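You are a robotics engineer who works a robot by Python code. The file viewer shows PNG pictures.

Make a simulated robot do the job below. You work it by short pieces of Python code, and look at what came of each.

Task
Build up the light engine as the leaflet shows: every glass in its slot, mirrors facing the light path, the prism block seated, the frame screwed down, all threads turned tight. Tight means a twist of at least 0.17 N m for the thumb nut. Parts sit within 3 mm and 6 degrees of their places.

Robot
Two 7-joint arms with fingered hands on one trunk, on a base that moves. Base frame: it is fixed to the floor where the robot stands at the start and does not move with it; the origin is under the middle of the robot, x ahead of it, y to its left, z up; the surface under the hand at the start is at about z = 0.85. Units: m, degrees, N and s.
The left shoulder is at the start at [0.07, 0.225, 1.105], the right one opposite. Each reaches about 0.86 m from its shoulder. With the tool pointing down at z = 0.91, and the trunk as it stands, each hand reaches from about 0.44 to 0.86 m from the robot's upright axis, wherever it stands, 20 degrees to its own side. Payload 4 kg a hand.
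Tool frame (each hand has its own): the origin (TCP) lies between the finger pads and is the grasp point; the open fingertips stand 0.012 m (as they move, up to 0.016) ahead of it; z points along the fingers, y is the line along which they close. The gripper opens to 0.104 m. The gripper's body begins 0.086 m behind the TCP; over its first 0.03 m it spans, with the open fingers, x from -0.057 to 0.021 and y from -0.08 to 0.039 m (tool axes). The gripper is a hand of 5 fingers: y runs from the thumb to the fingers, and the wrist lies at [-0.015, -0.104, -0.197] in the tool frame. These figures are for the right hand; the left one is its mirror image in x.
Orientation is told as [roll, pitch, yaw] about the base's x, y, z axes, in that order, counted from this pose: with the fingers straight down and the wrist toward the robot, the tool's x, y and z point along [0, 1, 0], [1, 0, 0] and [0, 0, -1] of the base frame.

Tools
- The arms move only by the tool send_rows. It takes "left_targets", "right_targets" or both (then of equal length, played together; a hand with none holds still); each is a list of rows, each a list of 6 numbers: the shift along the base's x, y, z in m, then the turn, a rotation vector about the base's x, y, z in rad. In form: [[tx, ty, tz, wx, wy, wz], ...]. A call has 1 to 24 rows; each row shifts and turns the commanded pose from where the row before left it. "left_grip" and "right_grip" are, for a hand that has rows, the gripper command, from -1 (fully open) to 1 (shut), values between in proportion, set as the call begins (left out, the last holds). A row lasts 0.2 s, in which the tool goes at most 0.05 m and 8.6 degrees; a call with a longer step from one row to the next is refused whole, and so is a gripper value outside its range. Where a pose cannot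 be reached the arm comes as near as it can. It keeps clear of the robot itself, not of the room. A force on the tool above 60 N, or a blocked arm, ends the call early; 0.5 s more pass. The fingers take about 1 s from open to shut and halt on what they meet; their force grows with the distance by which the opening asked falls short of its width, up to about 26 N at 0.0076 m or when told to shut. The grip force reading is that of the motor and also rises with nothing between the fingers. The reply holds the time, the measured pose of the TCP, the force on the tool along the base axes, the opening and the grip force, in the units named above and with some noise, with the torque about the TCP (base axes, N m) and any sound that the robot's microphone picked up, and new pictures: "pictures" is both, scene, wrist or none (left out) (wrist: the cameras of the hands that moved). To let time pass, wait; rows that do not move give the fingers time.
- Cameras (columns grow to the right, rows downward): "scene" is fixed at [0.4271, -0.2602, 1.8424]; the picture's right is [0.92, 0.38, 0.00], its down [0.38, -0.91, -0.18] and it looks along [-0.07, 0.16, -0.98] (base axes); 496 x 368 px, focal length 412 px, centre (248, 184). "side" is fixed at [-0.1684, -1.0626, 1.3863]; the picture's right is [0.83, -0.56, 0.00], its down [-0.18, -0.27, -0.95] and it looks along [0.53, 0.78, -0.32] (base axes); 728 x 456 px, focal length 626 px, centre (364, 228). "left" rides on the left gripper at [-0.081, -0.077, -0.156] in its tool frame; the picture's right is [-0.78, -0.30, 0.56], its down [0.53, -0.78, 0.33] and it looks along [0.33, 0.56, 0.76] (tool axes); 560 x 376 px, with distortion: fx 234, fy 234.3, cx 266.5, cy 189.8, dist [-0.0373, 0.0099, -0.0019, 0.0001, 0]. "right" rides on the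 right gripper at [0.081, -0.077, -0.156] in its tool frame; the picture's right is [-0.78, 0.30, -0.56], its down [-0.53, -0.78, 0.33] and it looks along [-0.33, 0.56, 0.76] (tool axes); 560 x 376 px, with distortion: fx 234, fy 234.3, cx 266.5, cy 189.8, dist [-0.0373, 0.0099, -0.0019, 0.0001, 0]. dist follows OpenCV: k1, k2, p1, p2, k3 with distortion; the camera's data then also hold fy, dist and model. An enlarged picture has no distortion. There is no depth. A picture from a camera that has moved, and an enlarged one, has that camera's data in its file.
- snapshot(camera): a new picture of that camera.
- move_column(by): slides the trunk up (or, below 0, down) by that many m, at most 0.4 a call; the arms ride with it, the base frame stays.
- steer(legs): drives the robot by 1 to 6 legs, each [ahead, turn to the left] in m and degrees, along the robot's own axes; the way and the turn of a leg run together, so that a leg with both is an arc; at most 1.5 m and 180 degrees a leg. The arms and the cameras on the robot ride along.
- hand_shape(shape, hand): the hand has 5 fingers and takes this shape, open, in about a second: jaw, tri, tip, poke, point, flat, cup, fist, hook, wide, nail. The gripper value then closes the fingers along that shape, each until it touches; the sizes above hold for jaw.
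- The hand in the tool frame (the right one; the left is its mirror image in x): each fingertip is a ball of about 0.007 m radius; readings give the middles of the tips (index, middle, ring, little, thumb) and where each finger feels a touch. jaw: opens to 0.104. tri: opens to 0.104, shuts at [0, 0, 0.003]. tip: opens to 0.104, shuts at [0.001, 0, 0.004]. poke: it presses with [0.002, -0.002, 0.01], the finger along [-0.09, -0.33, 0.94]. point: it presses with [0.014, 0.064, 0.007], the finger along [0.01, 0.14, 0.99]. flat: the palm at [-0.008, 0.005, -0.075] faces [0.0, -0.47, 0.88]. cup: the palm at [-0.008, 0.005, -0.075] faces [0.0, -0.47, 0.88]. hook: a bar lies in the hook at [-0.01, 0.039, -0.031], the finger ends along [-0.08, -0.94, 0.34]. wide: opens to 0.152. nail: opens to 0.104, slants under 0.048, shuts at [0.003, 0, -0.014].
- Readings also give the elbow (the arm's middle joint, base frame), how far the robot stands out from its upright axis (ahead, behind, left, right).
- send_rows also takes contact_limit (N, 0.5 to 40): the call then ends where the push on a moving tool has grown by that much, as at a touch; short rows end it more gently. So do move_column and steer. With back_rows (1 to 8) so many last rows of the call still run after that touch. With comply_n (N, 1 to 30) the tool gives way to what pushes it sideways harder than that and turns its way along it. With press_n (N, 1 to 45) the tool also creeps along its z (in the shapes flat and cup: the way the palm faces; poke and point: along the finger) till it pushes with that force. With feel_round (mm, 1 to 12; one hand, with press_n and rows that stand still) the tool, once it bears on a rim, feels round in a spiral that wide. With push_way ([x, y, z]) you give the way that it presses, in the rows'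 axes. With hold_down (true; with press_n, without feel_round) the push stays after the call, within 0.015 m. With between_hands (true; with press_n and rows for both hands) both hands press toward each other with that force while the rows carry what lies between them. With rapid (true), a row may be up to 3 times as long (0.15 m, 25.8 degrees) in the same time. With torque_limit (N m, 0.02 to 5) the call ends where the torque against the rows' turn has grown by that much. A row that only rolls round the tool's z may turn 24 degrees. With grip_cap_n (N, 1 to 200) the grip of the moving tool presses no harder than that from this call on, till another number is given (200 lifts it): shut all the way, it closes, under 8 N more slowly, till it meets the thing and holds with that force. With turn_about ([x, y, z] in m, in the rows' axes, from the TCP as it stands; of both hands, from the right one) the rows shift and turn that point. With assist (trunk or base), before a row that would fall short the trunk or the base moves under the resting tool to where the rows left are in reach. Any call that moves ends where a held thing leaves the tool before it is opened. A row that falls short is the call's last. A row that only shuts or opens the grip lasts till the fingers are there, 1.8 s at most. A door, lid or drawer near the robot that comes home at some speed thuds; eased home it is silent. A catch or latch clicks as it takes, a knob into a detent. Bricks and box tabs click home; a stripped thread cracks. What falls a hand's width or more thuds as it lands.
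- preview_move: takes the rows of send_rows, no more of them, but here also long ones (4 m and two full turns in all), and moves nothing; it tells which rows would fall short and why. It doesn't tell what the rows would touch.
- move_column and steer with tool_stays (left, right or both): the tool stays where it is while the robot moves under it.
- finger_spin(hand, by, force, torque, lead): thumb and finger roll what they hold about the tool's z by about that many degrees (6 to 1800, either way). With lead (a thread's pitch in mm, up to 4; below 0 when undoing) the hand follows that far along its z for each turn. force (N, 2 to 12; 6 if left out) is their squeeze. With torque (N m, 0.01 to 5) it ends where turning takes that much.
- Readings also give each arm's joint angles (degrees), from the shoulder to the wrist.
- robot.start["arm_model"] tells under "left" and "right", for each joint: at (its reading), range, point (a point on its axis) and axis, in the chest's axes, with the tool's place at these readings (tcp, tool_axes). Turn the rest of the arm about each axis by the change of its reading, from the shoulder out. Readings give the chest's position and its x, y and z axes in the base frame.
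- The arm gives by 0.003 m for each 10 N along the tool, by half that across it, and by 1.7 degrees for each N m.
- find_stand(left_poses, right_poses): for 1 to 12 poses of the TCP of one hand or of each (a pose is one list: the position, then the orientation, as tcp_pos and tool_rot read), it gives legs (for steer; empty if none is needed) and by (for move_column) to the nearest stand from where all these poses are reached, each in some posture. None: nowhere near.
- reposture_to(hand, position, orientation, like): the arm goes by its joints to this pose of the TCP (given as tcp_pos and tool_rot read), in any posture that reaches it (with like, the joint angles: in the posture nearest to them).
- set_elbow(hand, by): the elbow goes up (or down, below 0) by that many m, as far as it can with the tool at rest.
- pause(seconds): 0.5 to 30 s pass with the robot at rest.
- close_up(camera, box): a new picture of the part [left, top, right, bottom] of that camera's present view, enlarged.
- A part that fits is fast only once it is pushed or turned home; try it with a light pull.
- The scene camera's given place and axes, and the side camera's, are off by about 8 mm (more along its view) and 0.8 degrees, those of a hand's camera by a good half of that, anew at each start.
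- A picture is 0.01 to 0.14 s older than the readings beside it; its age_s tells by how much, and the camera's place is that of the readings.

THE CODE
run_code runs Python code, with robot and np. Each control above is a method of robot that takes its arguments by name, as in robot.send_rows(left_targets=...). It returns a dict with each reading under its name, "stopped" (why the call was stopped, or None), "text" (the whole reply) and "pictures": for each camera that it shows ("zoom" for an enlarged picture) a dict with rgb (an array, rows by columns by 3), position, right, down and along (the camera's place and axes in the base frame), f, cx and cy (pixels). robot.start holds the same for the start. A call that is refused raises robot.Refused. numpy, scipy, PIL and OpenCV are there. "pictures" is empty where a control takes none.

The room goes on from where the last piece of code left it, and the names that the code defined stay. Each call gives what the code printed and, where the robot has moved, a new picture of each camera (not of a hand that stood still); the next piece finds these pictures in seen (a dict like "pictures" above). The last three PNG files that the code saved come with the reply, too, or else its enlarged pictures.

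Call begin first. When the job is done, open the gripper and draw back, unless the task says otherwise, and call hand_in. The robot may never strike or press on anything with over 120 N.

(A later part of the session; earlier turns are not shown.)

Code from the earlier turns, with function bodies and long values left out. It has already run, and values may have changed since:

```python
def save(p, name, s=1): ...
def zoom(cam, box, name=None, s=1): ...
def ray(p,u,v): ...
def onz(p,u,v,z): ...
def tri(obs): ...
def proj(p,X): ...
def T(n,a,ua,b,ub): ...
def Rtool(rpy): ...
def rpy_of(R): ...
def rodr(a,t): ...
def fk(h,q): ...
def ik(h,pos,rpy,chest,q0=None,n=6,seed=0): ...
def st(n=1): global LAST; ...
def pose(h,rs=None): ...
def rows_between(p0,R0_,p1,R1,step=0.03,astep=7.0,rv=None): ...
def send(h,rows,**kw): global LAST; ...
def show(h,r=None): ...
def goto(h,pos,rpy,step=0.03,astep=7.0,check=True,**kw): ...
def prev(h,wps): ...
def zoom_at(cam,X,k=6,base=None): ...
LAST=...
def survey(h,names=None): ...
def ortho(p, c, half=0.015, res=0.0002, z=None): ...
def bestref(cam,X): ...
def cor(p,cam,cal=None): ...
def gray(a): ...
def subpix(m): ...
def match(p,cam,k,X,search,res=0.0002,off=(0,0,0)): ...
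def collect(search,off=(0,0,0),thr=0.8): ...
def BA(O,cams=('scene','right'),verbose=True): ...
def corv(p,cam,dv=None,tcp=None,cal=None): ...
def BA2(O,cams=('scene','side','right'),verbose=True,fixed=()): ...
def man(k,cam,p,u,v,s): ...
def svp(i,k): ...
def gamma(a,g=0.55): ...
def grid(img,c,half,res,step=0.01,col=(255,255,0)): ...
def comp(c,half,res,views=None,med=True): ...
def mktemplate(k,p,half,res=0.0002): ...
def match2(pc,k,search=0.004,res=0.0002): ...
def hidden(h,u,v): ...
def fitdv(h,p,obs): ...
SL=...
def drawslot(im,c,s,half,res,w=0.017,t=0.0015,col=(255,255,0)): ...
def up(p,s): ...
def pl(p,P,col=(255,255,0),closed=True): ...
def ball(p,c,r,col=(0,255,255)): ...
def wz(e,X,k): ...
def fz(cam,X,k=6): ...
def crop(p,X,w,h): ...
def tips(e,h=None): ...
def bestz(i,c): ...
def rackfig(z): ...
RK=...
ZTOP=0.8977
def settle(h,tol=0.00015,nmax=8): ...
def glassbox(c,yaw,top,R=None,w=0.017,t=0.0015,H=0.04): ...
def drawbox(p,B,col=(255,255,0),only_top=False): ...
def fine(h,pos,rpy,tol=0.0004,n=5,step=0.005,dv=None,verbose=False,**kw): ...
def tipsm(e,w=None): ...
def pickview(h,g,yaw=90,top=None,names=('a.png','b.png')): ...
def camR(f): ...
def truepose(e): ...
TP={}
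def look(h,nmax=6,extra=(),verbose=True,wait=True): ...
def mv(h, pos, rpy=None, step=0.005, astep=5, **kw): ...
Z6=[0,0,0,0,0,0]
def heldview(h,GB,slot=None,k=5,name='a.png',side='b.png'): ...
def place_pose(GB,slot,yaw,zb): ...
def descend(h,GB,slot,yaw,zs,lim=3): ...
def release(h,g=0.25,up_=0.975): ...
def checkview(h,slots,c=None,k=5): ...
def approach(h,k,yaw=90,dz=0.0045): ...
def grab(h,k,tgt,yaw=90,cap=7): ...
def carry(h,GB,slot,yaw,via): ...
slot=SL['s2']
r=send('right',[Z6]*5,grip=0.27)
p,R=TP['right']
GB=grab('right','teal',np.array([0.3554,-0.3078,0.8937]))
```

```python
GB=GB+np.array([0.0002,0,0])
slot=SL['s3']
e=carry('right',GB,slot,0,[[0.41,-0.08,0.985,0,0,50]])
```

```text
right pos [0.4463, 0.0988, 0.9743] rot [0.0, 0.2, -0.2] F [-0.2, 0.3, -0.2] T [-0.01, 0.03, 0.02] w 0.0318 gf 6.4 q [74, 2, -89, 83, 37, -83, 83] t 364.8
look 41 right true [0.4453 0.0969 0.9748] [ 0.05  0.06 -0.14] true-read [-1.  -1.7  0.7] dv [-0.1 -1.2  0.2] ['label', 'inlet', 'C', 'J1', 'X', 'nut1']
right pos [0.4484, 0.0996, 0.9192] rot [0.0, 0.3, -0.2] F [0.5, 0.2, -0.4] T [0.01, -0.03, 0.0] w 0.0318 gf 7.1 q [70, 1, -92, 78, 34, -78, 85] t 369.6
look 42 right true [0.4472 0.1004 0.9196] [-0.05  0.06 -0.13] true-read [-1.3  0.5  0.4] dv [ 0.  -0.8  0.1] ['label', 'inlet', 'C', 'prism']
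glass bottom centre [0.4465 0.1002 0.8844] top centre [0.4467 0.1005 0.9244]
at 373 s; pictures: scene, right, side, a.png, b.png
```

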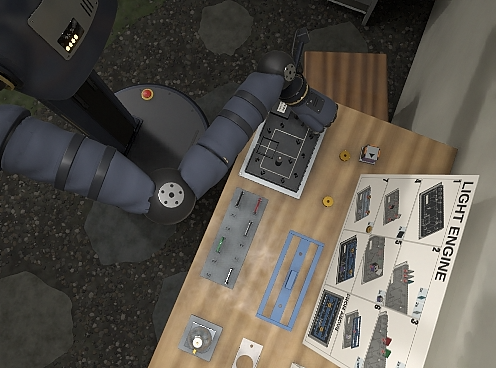

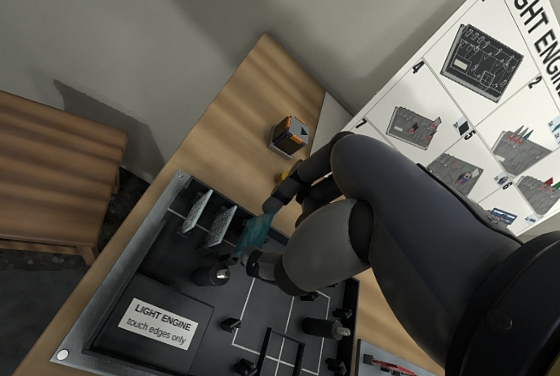

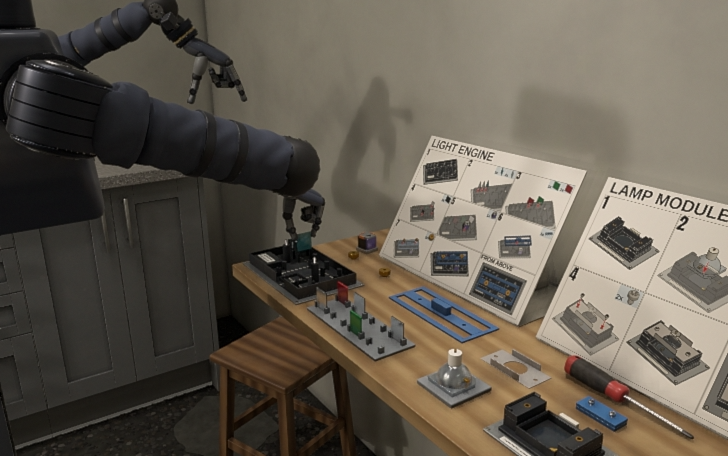

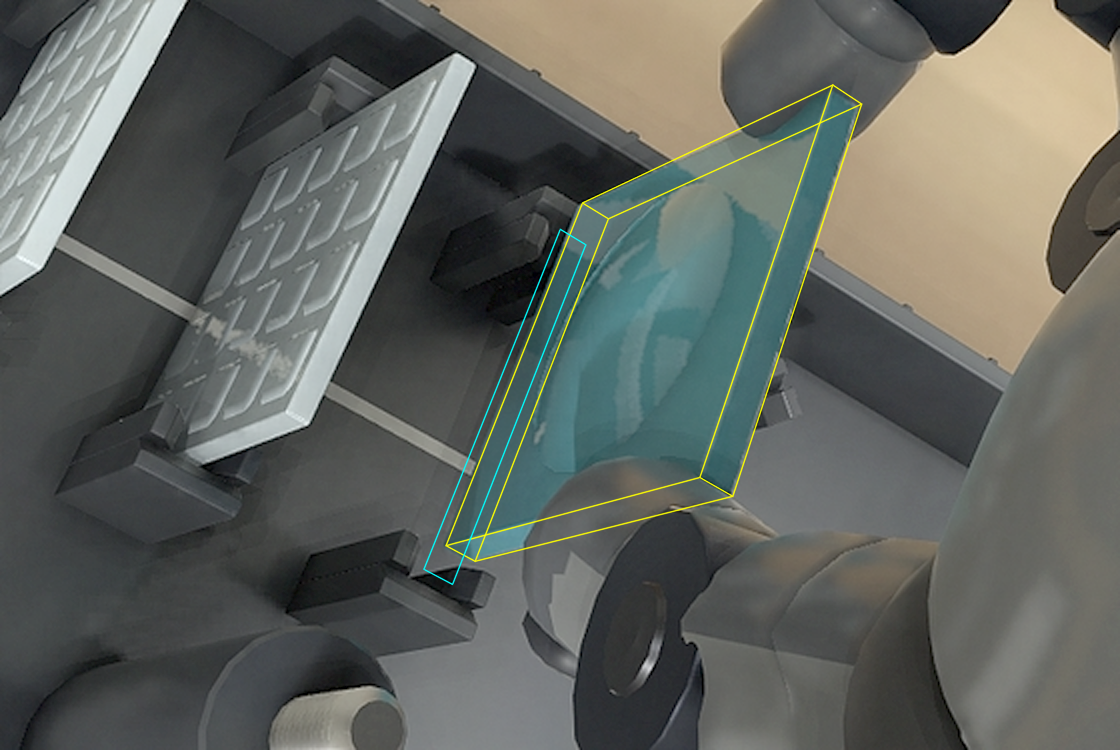

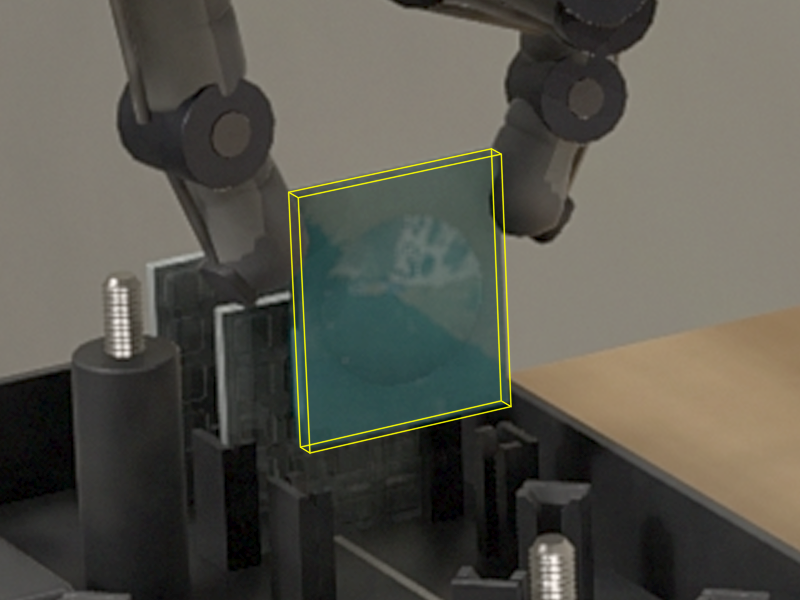

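```python
def align(h,GB,slot,yaw,zb=0.8825,tol=0.0006,n=4):
    for i in range(n):
        mv(h,place_pose(GB,slot,yaw,zb),[0,0,yaw],step=0.002,contact_limit=3)
        e=look(h,verbose=False); b=e['pt']+e['Rt']@GB[4:].mean(0); d=b[:2]-slot[:2]
        print('  align err',np.round(d*1000,1),'zb',round(b[2],4),[o[0] for o in e['obs']])
        if np.linalg.norm(d)<tol: break
align('right',GB,slot,0)
descend('right',GB,slot,0,[0.874,0.8635])
e=heldview('right',GB,slot,k=4)
```

```text
align err [-0.4 -0. ] zb 0.8836 ['label', 'inlet', 'C', 'prism']
zb 0.874 F [0.25, -0.07, -0.12] z 0.9089 w 0.0312 
zb 0.8635 F [0.08, 0.03, 0.18] z 0.8989 w 0.0312 
look 44 right true [0.4464 0.0995 0.8988] [ 0.06 -0.25  0.24] true-read [-0.7 -0.3 -0.2] dv [-0.3 -0.   1.9] ['label', 'inlet', 'C', 'A', 'prism']
glass bottom centre [0.4458 0.0994 0.8636] top centre [0.4458 0.0996 0.9036]
at 386 s; pictures: scene, right, side, a.png, b.png
```

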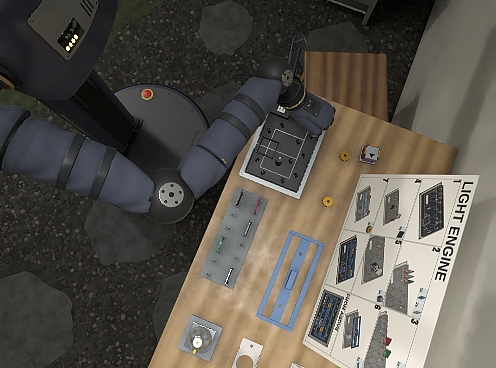

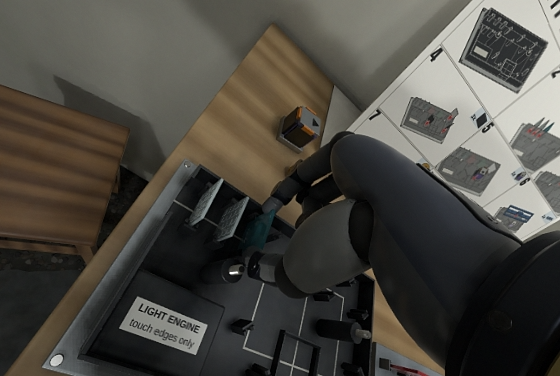

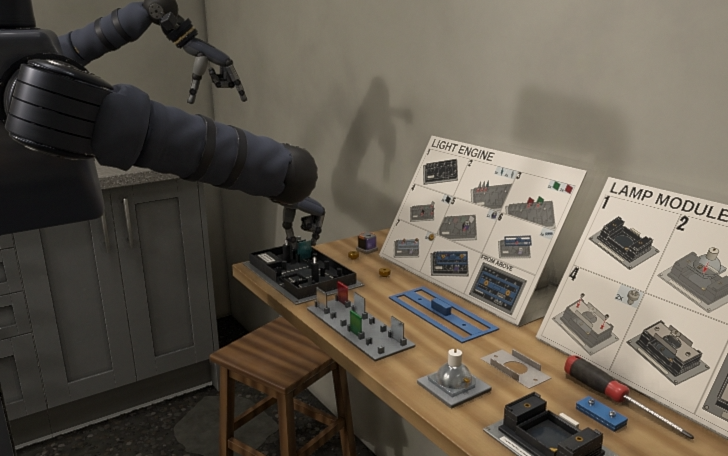

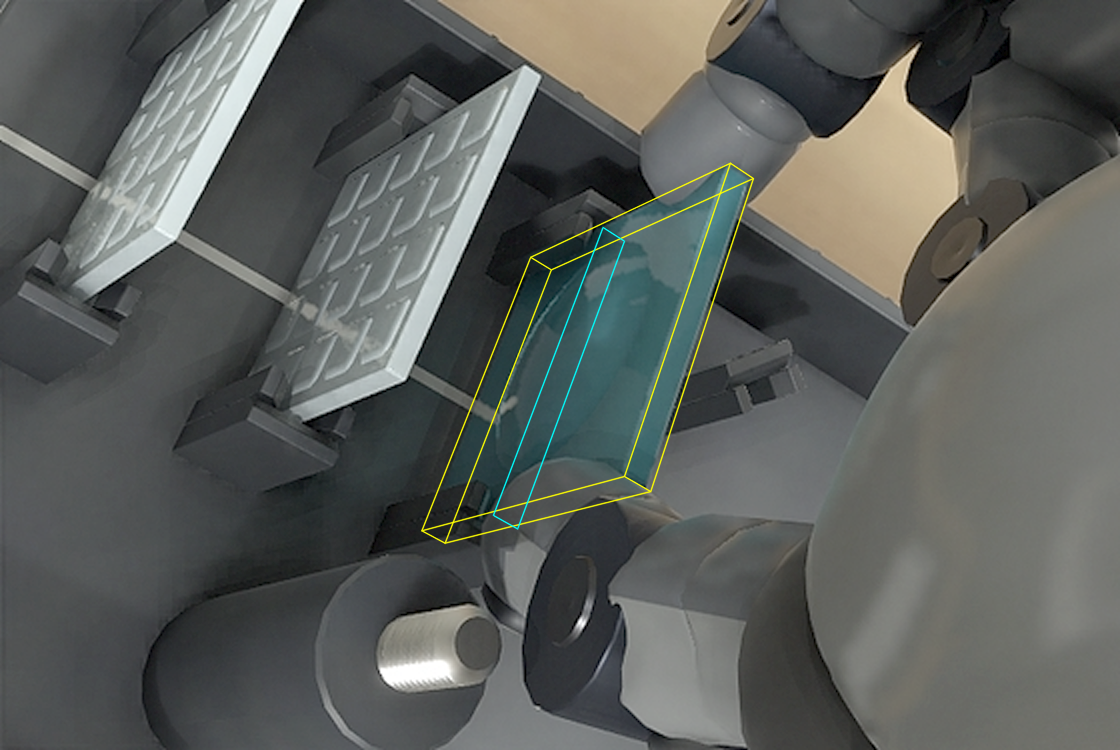

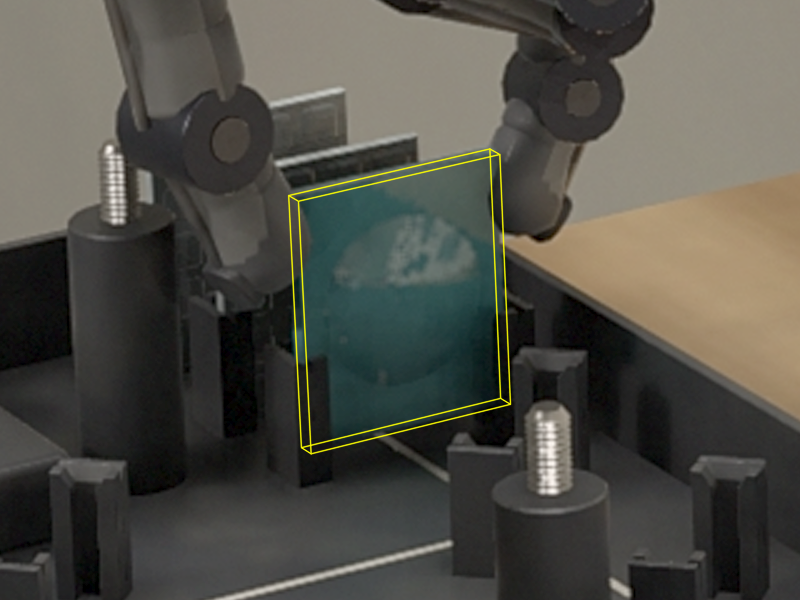

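```python
descend('right',GB,slot,0,[0.862])
release('right',0.27)
e=checkview('right',['s1','s2','s3'],k=4)
mv('right',[0.45,-0.22,1.05],[0,0,10],step=0.025,grip=0.18)
e=look('right')
save(up(wz(e,[0.66,-0.13,0.97],1.8),2.4),'c.png')
```

```text
zb 0.862 F [0.18, 0.04, -0.27] z 0.8978 w 0.0312 
right pos [0.4479, 0.0998, 0.8979] rot [0.1, -0.2, 0.2] F [1.2, -0.8, 1.1] T [-0.02, 0.01, 0.01] w 0.0373 gf 0.2 q [68, 1, -93, 76, 31, -75, 85] t 391.4
right pos [0.4461, 0.0995, 0.9729] rot [0.1, -0.2, 0.2] F [0.8, 0.8, 0.4] T [-0.03, 0.0, -0.01] w 0.0373 gf 0.0 q [74, 2, -88, 83, 37, -83, 83] t 395.0
look 45 right true [0.4452 0.0992 0.9745] [ 0.12 -0.2   0.2 ] true-read [-0.8 -0.5  2. ] dv [ 0.  -0.4  1.6] ['label', 'inlet', 'C', 'J1', 'X', 'nut1']
look 46 right true [ 0.449  -0.2202  1.0493] [-0.06 -0.04  9.9 ] true-read [0.7 0.4 0.3] dv [0.2 0.5 0.9] ['A', 'J2', 'nut2', 'nut1', 'prism']
at 404 s; pictures: scene, right, side, a.png, b.png, c.png
```

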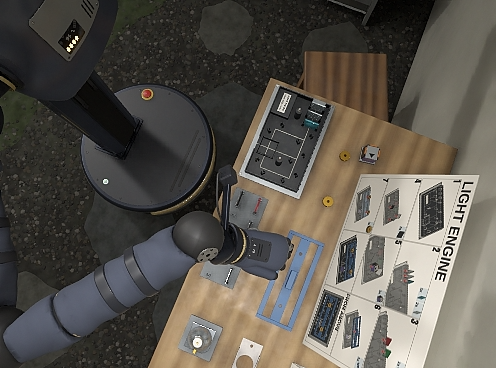

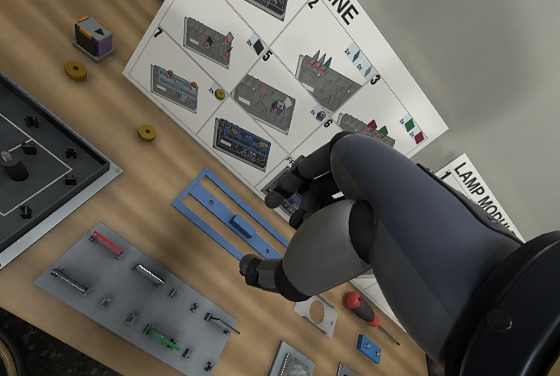

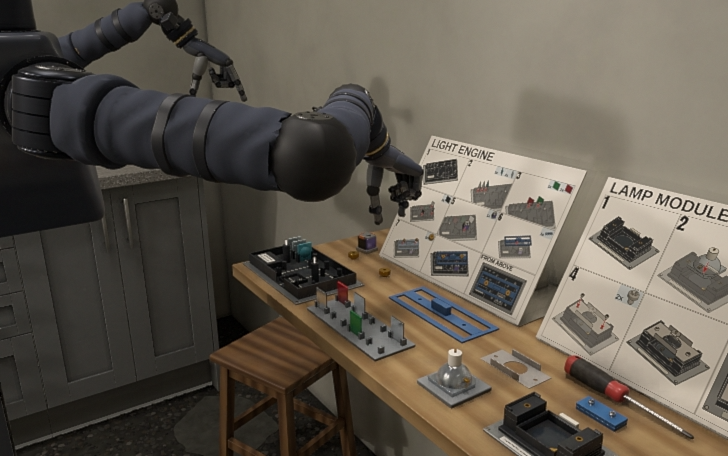

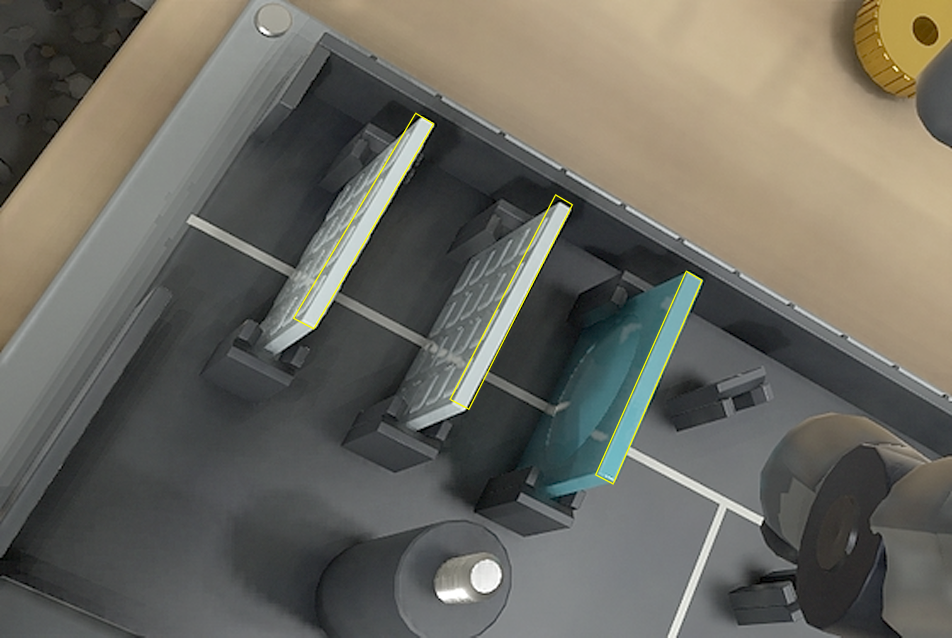

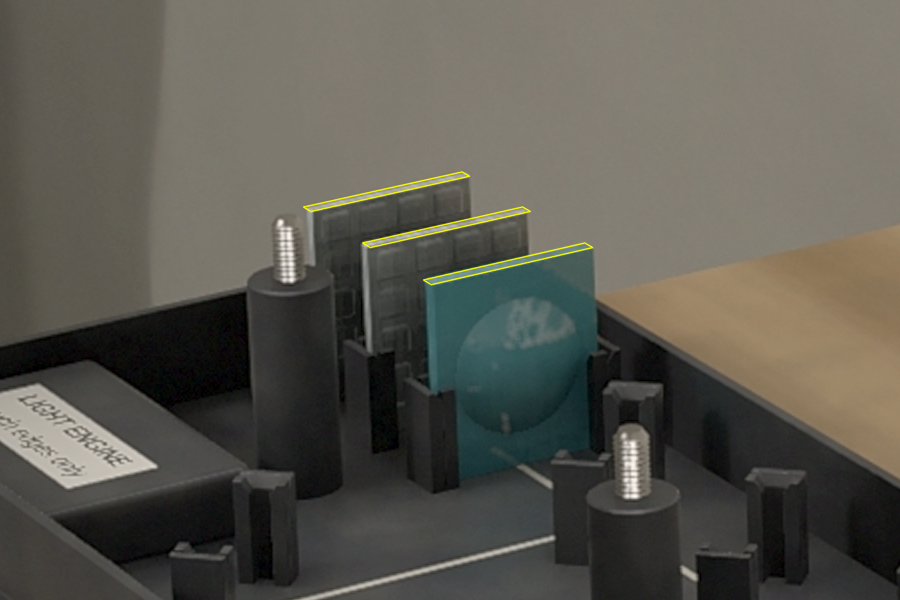

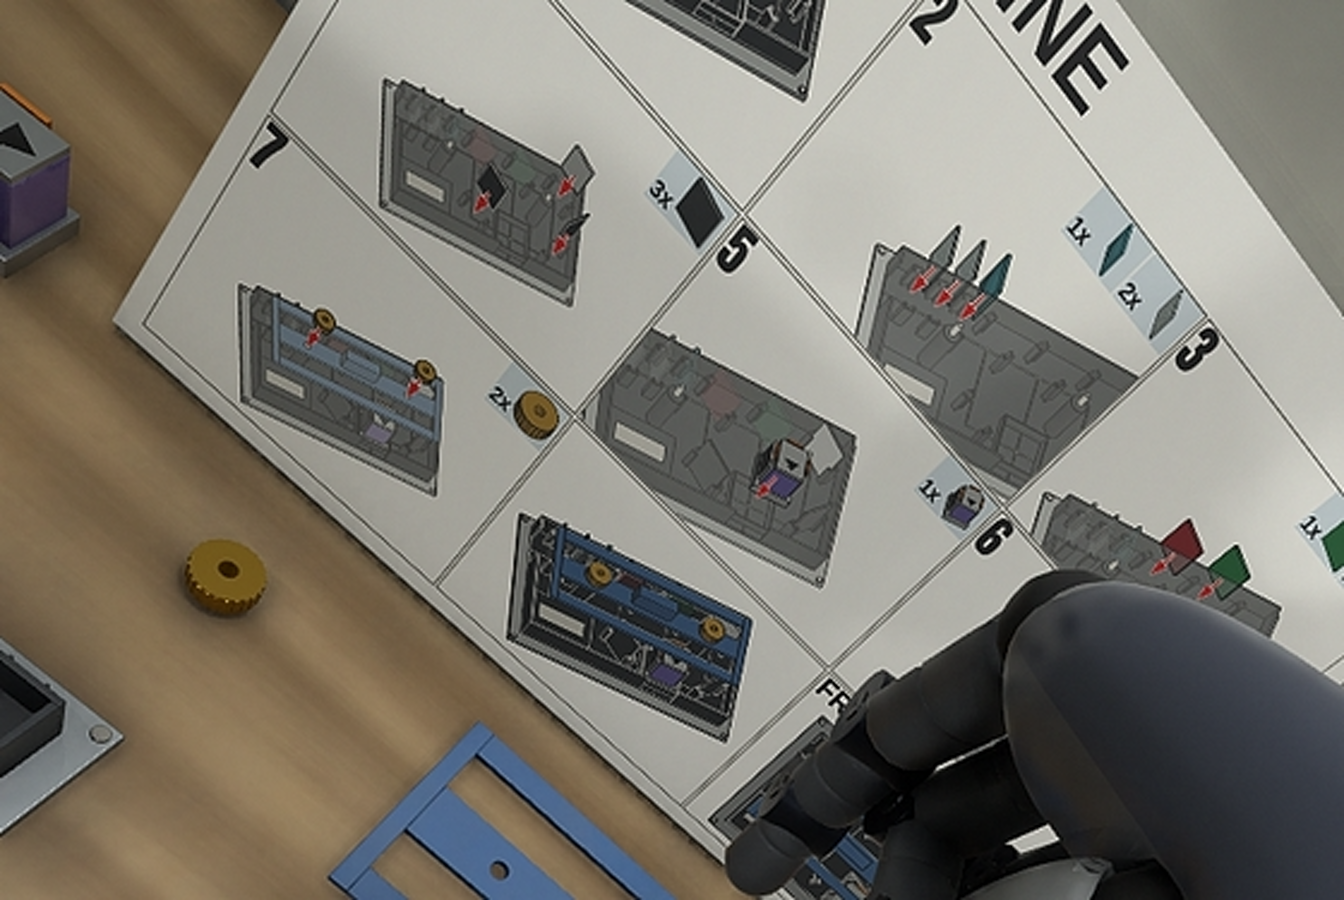

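```python
send('right',[Z6]*3,grip=0.22)
e,tgt=approach('right','red',dz=0.004)
```

```text
look 47 right true [ 0.4028 -0.1332  0.9655] [-0.27  0.03 89.81] true-read [-0.3  0.2  0.2] dv [-0.3  0.6  0.5] ['B', 'X', 'C', 'label']
look 48 right true [ 0.4006 -0.1334  0.9116] [ 0.07  0.15 90.11] true-read [0.2 0.5 0.8] dv [ 1.3 -0.4  0.2] ['B', 'X', 'C', 'label']
target [ 0.401  -0.1335  0.8937]
right pos [0.4008, -0.1341, 0.892] rot [0.0, 0.2, 90.2] F [0.5, -0.2, 0.3] T [-0.04, 0.01, 0.04] w 0.04 gf 0.1 q [64, 42, -83, 85, 104, -55, -60] t 419.1
look 49 right true [ 0.4009 -0.1332  0.893 ] [ 0.04  0.14 90.15] true-read [-0.1  1.   0.7] dv [0.9 0.2 0.4] ['B', 'X', 'C', 'label']
at 422 s; pictures: scene, right, side, a.png, b.png
```

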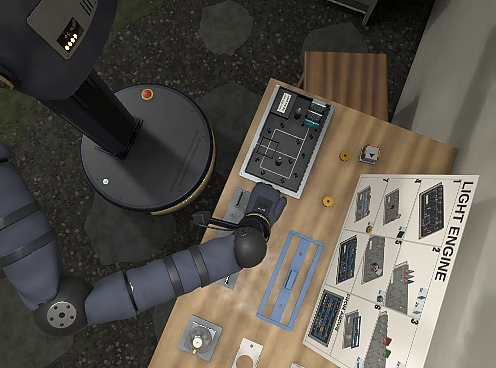

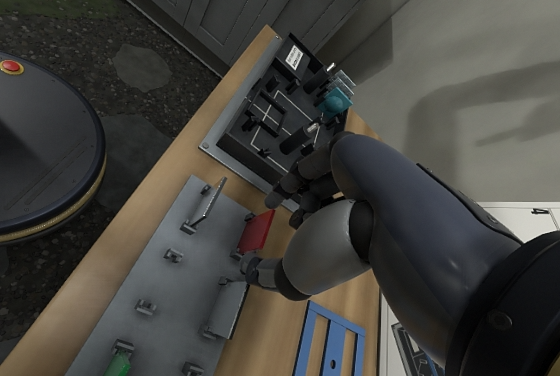

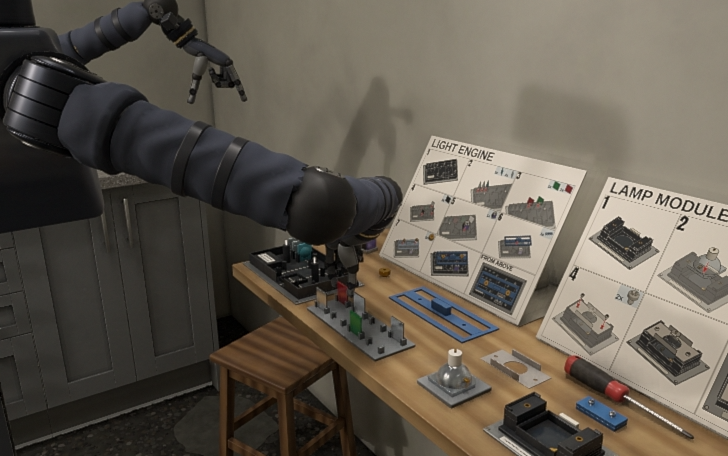

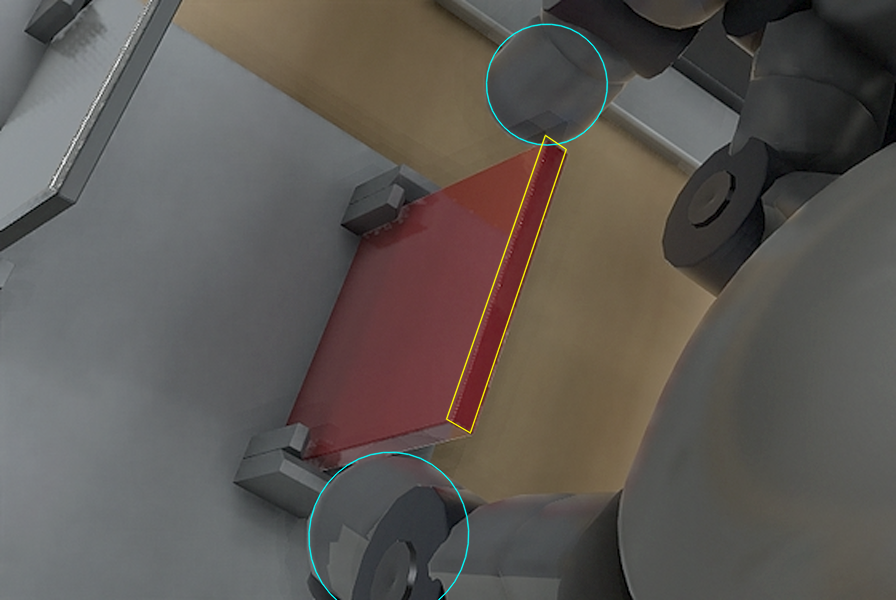

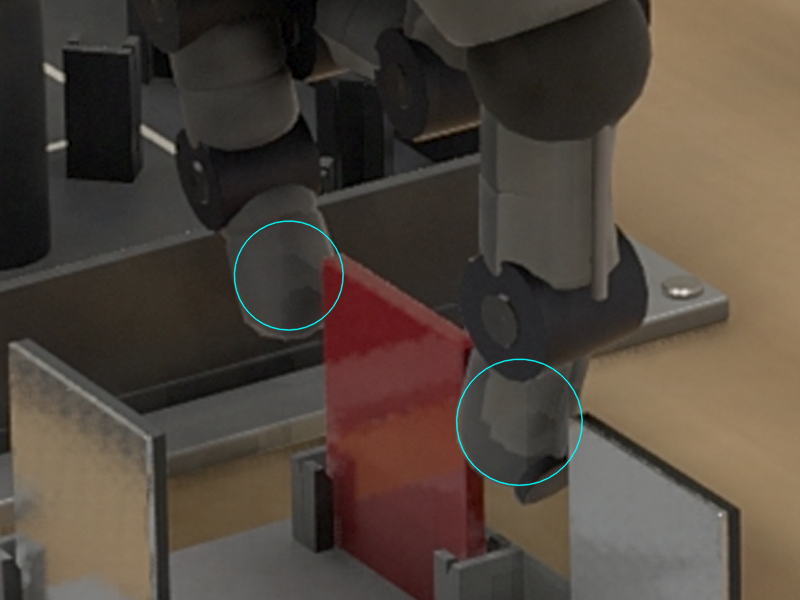

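```python
def grab(h,k,tgt=None,yaw=90,cap=7,view=True):
    if tgt is not None: mv(h,tgt,[0,0,yaw],step=0.001)
    send(h,[Z6]*4,grip=1,grip_cap_n=cap); show(h); print(LAST.get(h+'_touch'))
    assert 0.026<LAST[h+'_grip_width']<0.036
    e=look(h); GB=(glassbox(RK[k],yaw,ZTOP)-e['pt'])@e['Rt']; print('GB centre',GB[4:].mean(0)*1000)
    p=e['pt'].copy()
    s=mv(h,p+[0,0,0.018],step=0.003,contact_limit=4)
    assert not s
    mv(h,p+[0,0,0.075],step=0.008); show(h)
    assert 0.026<LAST[h+'_grip_width']<0.036
    if view: heldview(h,GB,name='c.png',side=None)
    return GB
RK['red']=(0.3999,-0.1338)
GB=grab('right','red')
slot=SL['red']
e=carry('right',GB,slot,45,[])
```

```text
right pos [0.401, -0.1342, 0.8922] rot [0.0, 0.2, 90.2] F [0.2, 0.5, 0.7] T [0.04, 0.02, -0.01] w 0.0281 gf 7.1 q [64, 42, -83, 85, 104, -55, -60] t 425.8
[[0.0001, 0.0157, 0.0043], None, None, None, [-0.0001, -0.0185, 0.0025]]
look 50 right true [ 0.4008 -0.1332  0.8931] [ 0.04  0.12 90.15] true-read [-0.2  1.   0.9] dv [0.8 0.1 0.4] ['B', 'X', 'C', 'label']
GB centre [ 0.9193 -0.5237 35.3543]
right pos [0.4012, -0.1334, 0.966] rot [0.0, 0.2, 90.2] F [-0.2, 0.3, 0.1] T [0.01, 0.03, 0.0] w 0.0281 gf 7.0 q [71, 45, -82, 91, 105, -60, -54] t 431.5
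look 51 right true [ 0.4013 -0.1326  0.967 ] [ 0.06  0.12 90.15] true-read [-0.2  1.1  1.1] dv [-0.3  0.2  0.6] ['B', 'X', 'C', 'label']
glass bottom centre [ 0.4003 -0.1332  0.9316] top centre [ 0.4003 -0.1332  0.9716]
right pos [0.4455, 0.0626, 0.9771] rot [0.2, -0.1, 45.0] F [0.5, -1.6, -0.2] T [0.01, 0.02, 0.0] w 0.0281 gf 7.2 q [77, 18, -90, 89, 58, -53, 33] t 437.2
look 52 right true [0.4449 0.0634 0.9784] [ 0.14 -0.09 45.1 ] true-read [-0.4  0.8  1.4] dv [0.3 0.7 0.6] ['label', 'C', 'X', 'J1', 'A']
right pos [0.4463, 0.0629, 0.9195] rot [0.2, -0.2, 45.1] F [0.0, 0.2, 0.0] T [0.0, 0.0, -0.04] w 0.0285 gf 6.6 q [71, 17, -92, 84, 54, -48, 33] t 442.5
look 53 right true [0.4465 0.0629 0.9195] [ 0.18 -0.14 45.09] true-read [ 0.2  0.  -0. ] dv [ 0.2 -0.1  0. ] ['label', 'C', 'X', 'J1', 'nut2']
glass bottom centre [0.4455 0.0634 0.8841] top centre [0.4454 0.0632 0.9241]
at 447 s; pictures: scene, right, side, c.png, a.png, b.png
```

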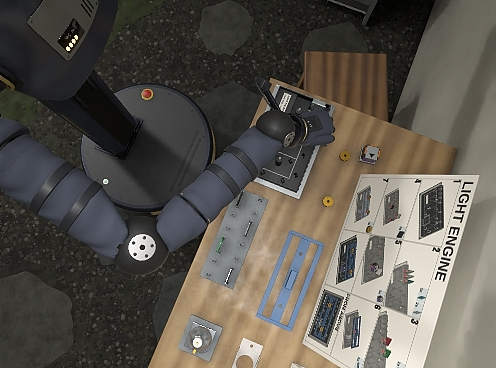

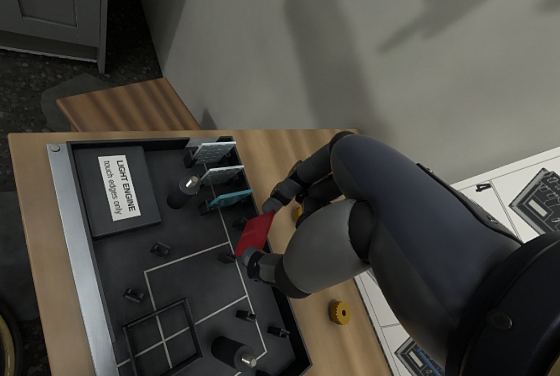

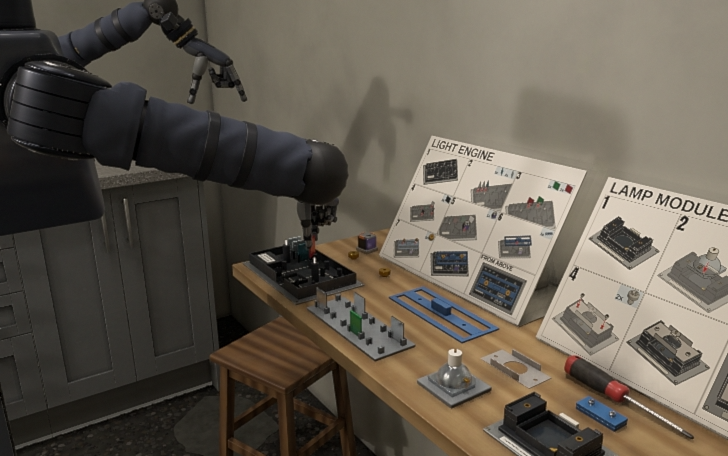

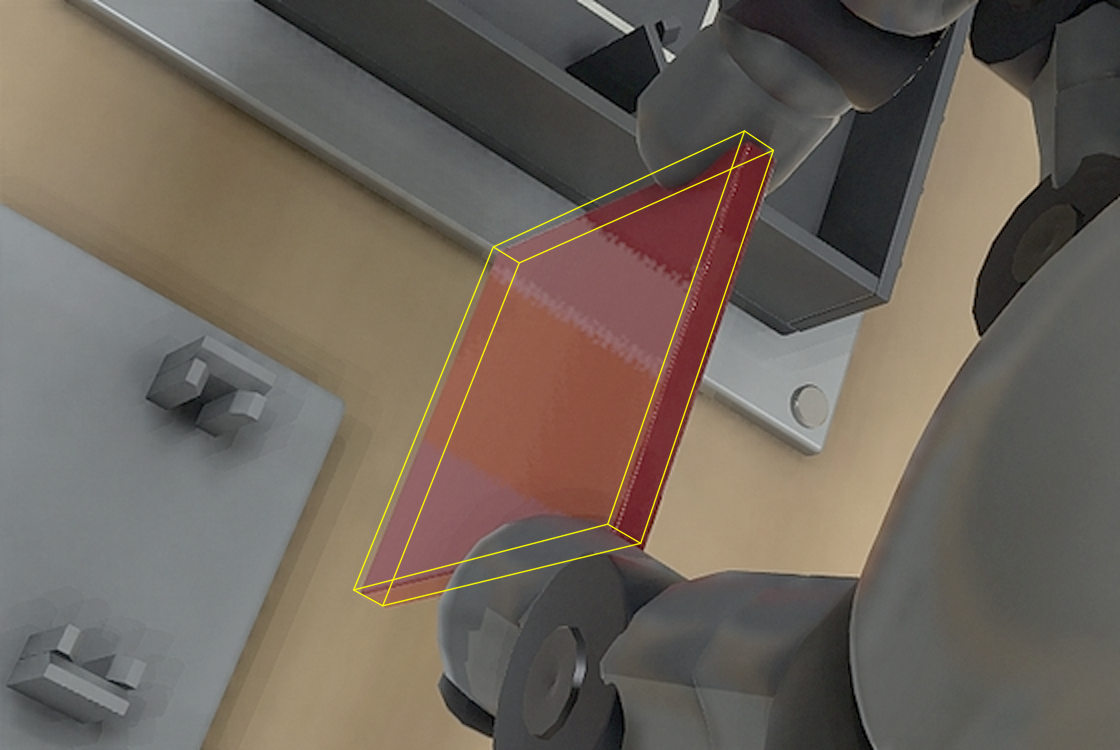

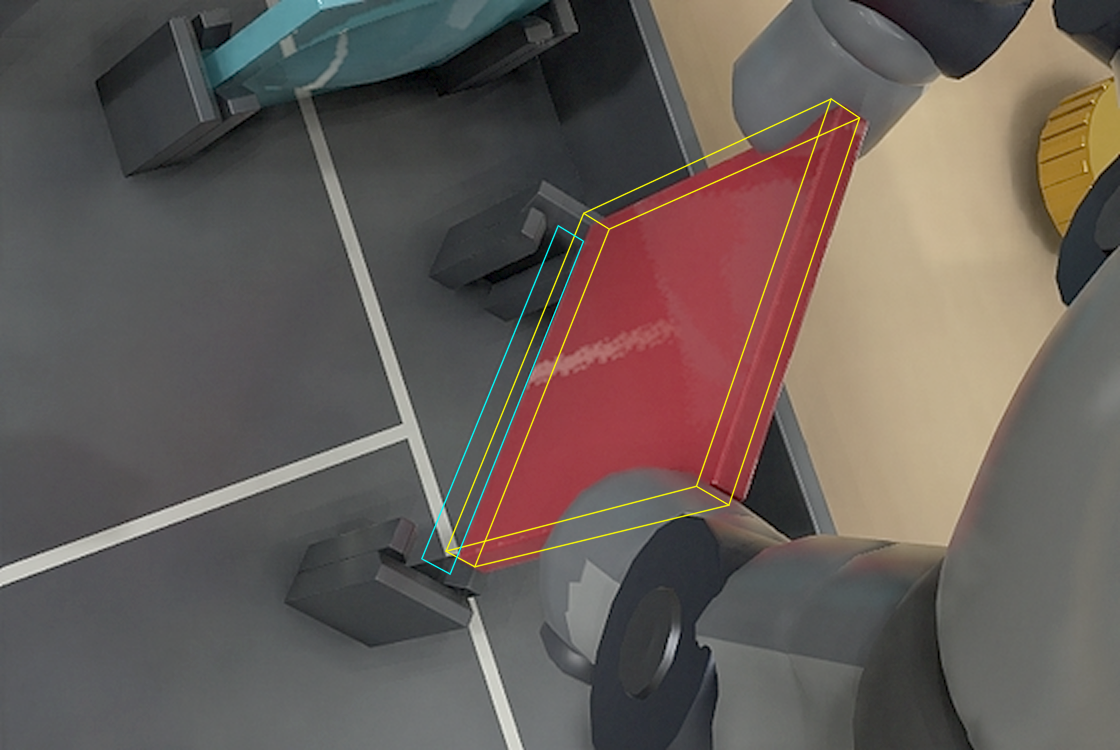

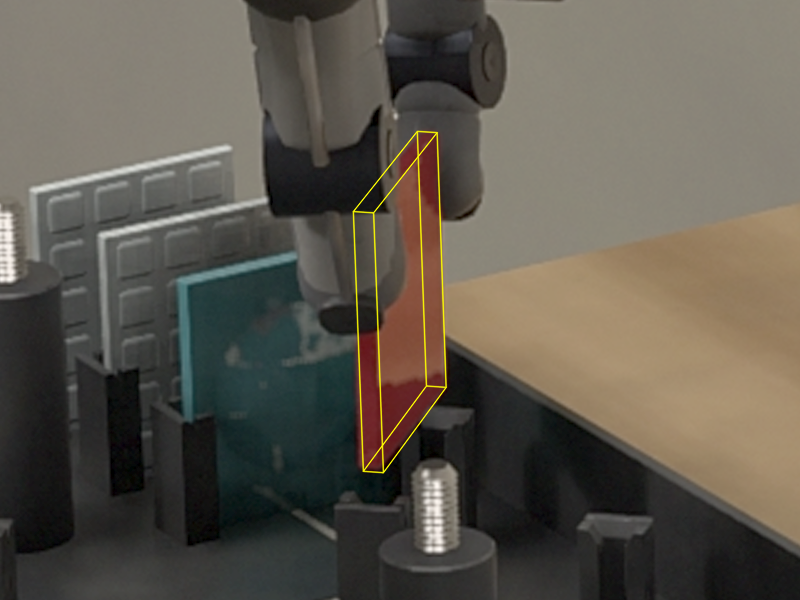

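```python
print(e['full']['position']); 
for k,z in e['z'].items(): print(k,z['position'])
print(e['raw']['position'], corv(e['full'],'right',e['dv'],e['p'])['position'])
e=heldview('right',GB,slot)
print(e['full']['position']); 
for k,z in e['z'].items(): print(k,z['position'])
print(e['raw']['position'], corv(e['full'],'right',e['dv'],e['p'])['position'])
```

```text
[0.3341 0.0651 1.076 ]
label [0.3341 0.0651 1.076 ]
C [0.3341 0.0651 1.076 ]
X [0.3342 0.0651 1.076 ]
J1 [0.3342 0.0651 1.076 ]
inlet [0.3342 0.0651 1.076 ]
nut2 [0.3342 0.0651 1.076 ]
[0.3396 0.0624 1.0658] [0.3395 0.0624 1.0658]
look 54 right true [0.4465 0.0629 0.9195] [ 0.18 -0.15 45.09] true-read [0.1 0.1 0. ] dv [ 0.2 -0.1  0. ] ['label', 'C', 'X', 'J1', 'nut2']
glass bottom centre [0.4455 0.0633 0.8842] top centre [0.4454 0.0631 0.9242]
[0.3342 0.0651 1.076 ]
label [0.3342 0.0651 1.076 ]
C [0.3342 0.0651 1.076 ]
X [0.3342 0.0651 1.076 ]
J1 [0.3342 0.0651 1.076 ]
inlet [0.3342 0.0651 1.076 ]
nut2 [0.3342 0.0651 1.076 ]
[0.3395 0.0624 1.0658] [0.3395 0.0624 1.0658]
at 453 s; pictures: scene, side, a.png, b.png
```

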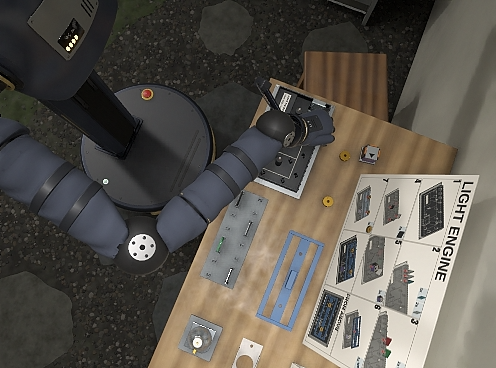

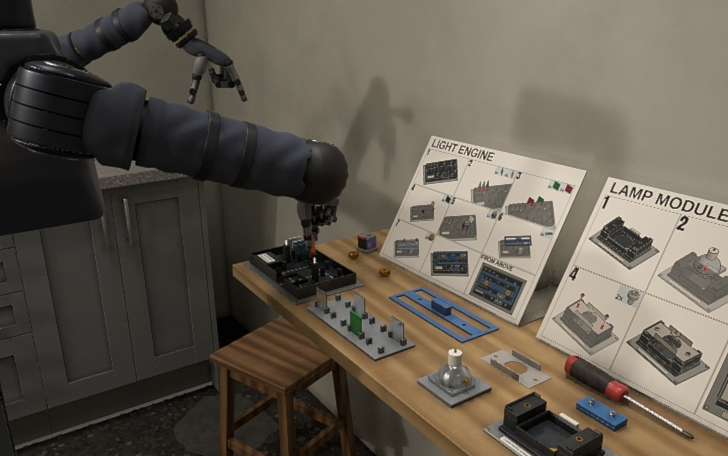

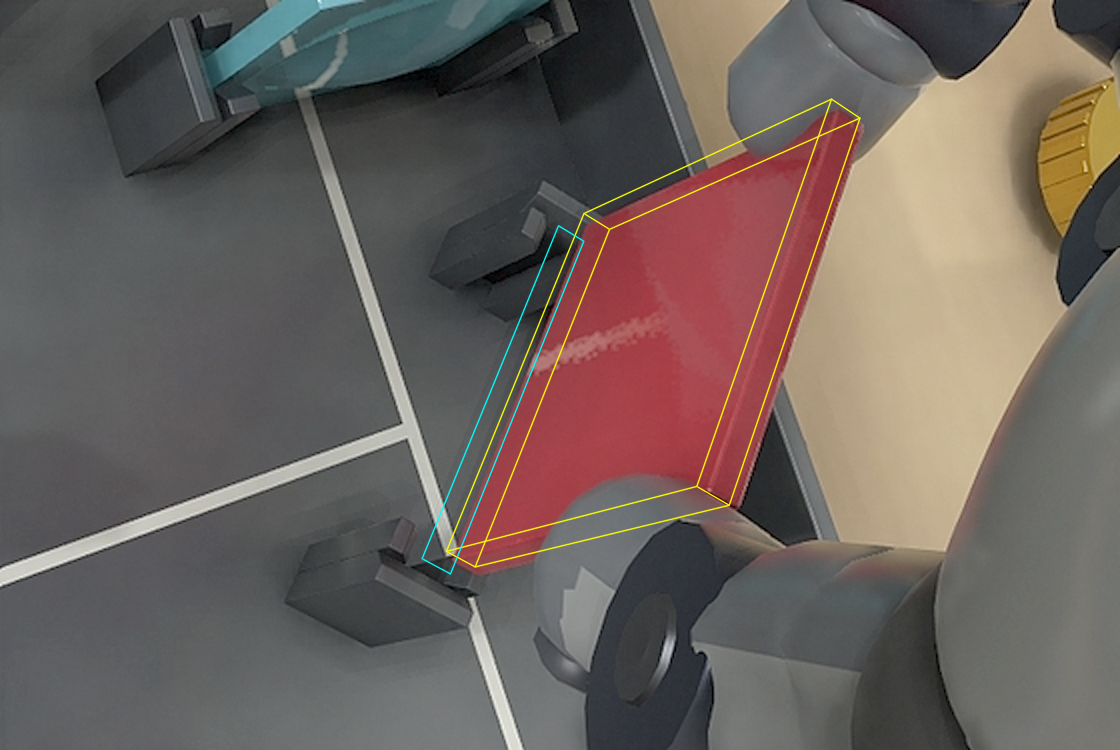

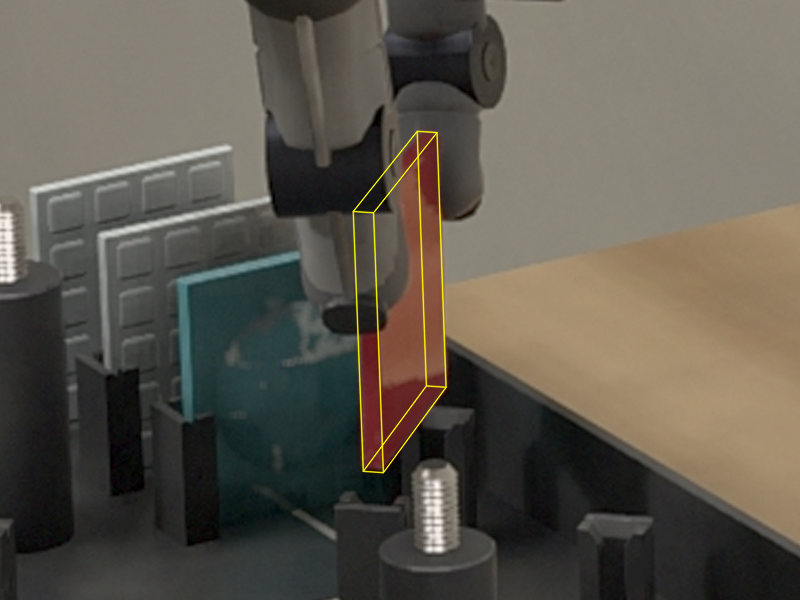

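```python
GB=GB+np.array([-0.0004,-0.0005,0])
align('right',GB,slot,45)
s=descend('right',GB,slot,45,[0.874,0.862])
e=heldview('right',GB,slot,k=4)
```

```text
align err [ 0.4 -0.8] zb 0.8818 ['label', 'C', 'X', 'J1', 'A', 'nut2']
  align err [-0.1  0.6] zb 0.8827 ['label', 'C', 'X', 'J1', 'nut2']
zb 0.874 F [-0.14, -0.14, -0.3] z 0.9092 w 0.0285 
zb 0.862 F [0.1, -0.02, -0.33] z 0.8961 w 0.0291 
look 57 right true [0.4473 0.0636 0.8985] [ 0.17 -0.01 45.09] true-read [0.1 0.6 2.4] dv [ 0.2 -0.2  0.1] ['label', 'C', 'X', 'nut2']
glass bottom centre [0.4461 0.0634 0.8631] top centre [0.4461 0.0632 0.9031]
at 471 s; pictures: scene, right, side, a.png, b.png
```

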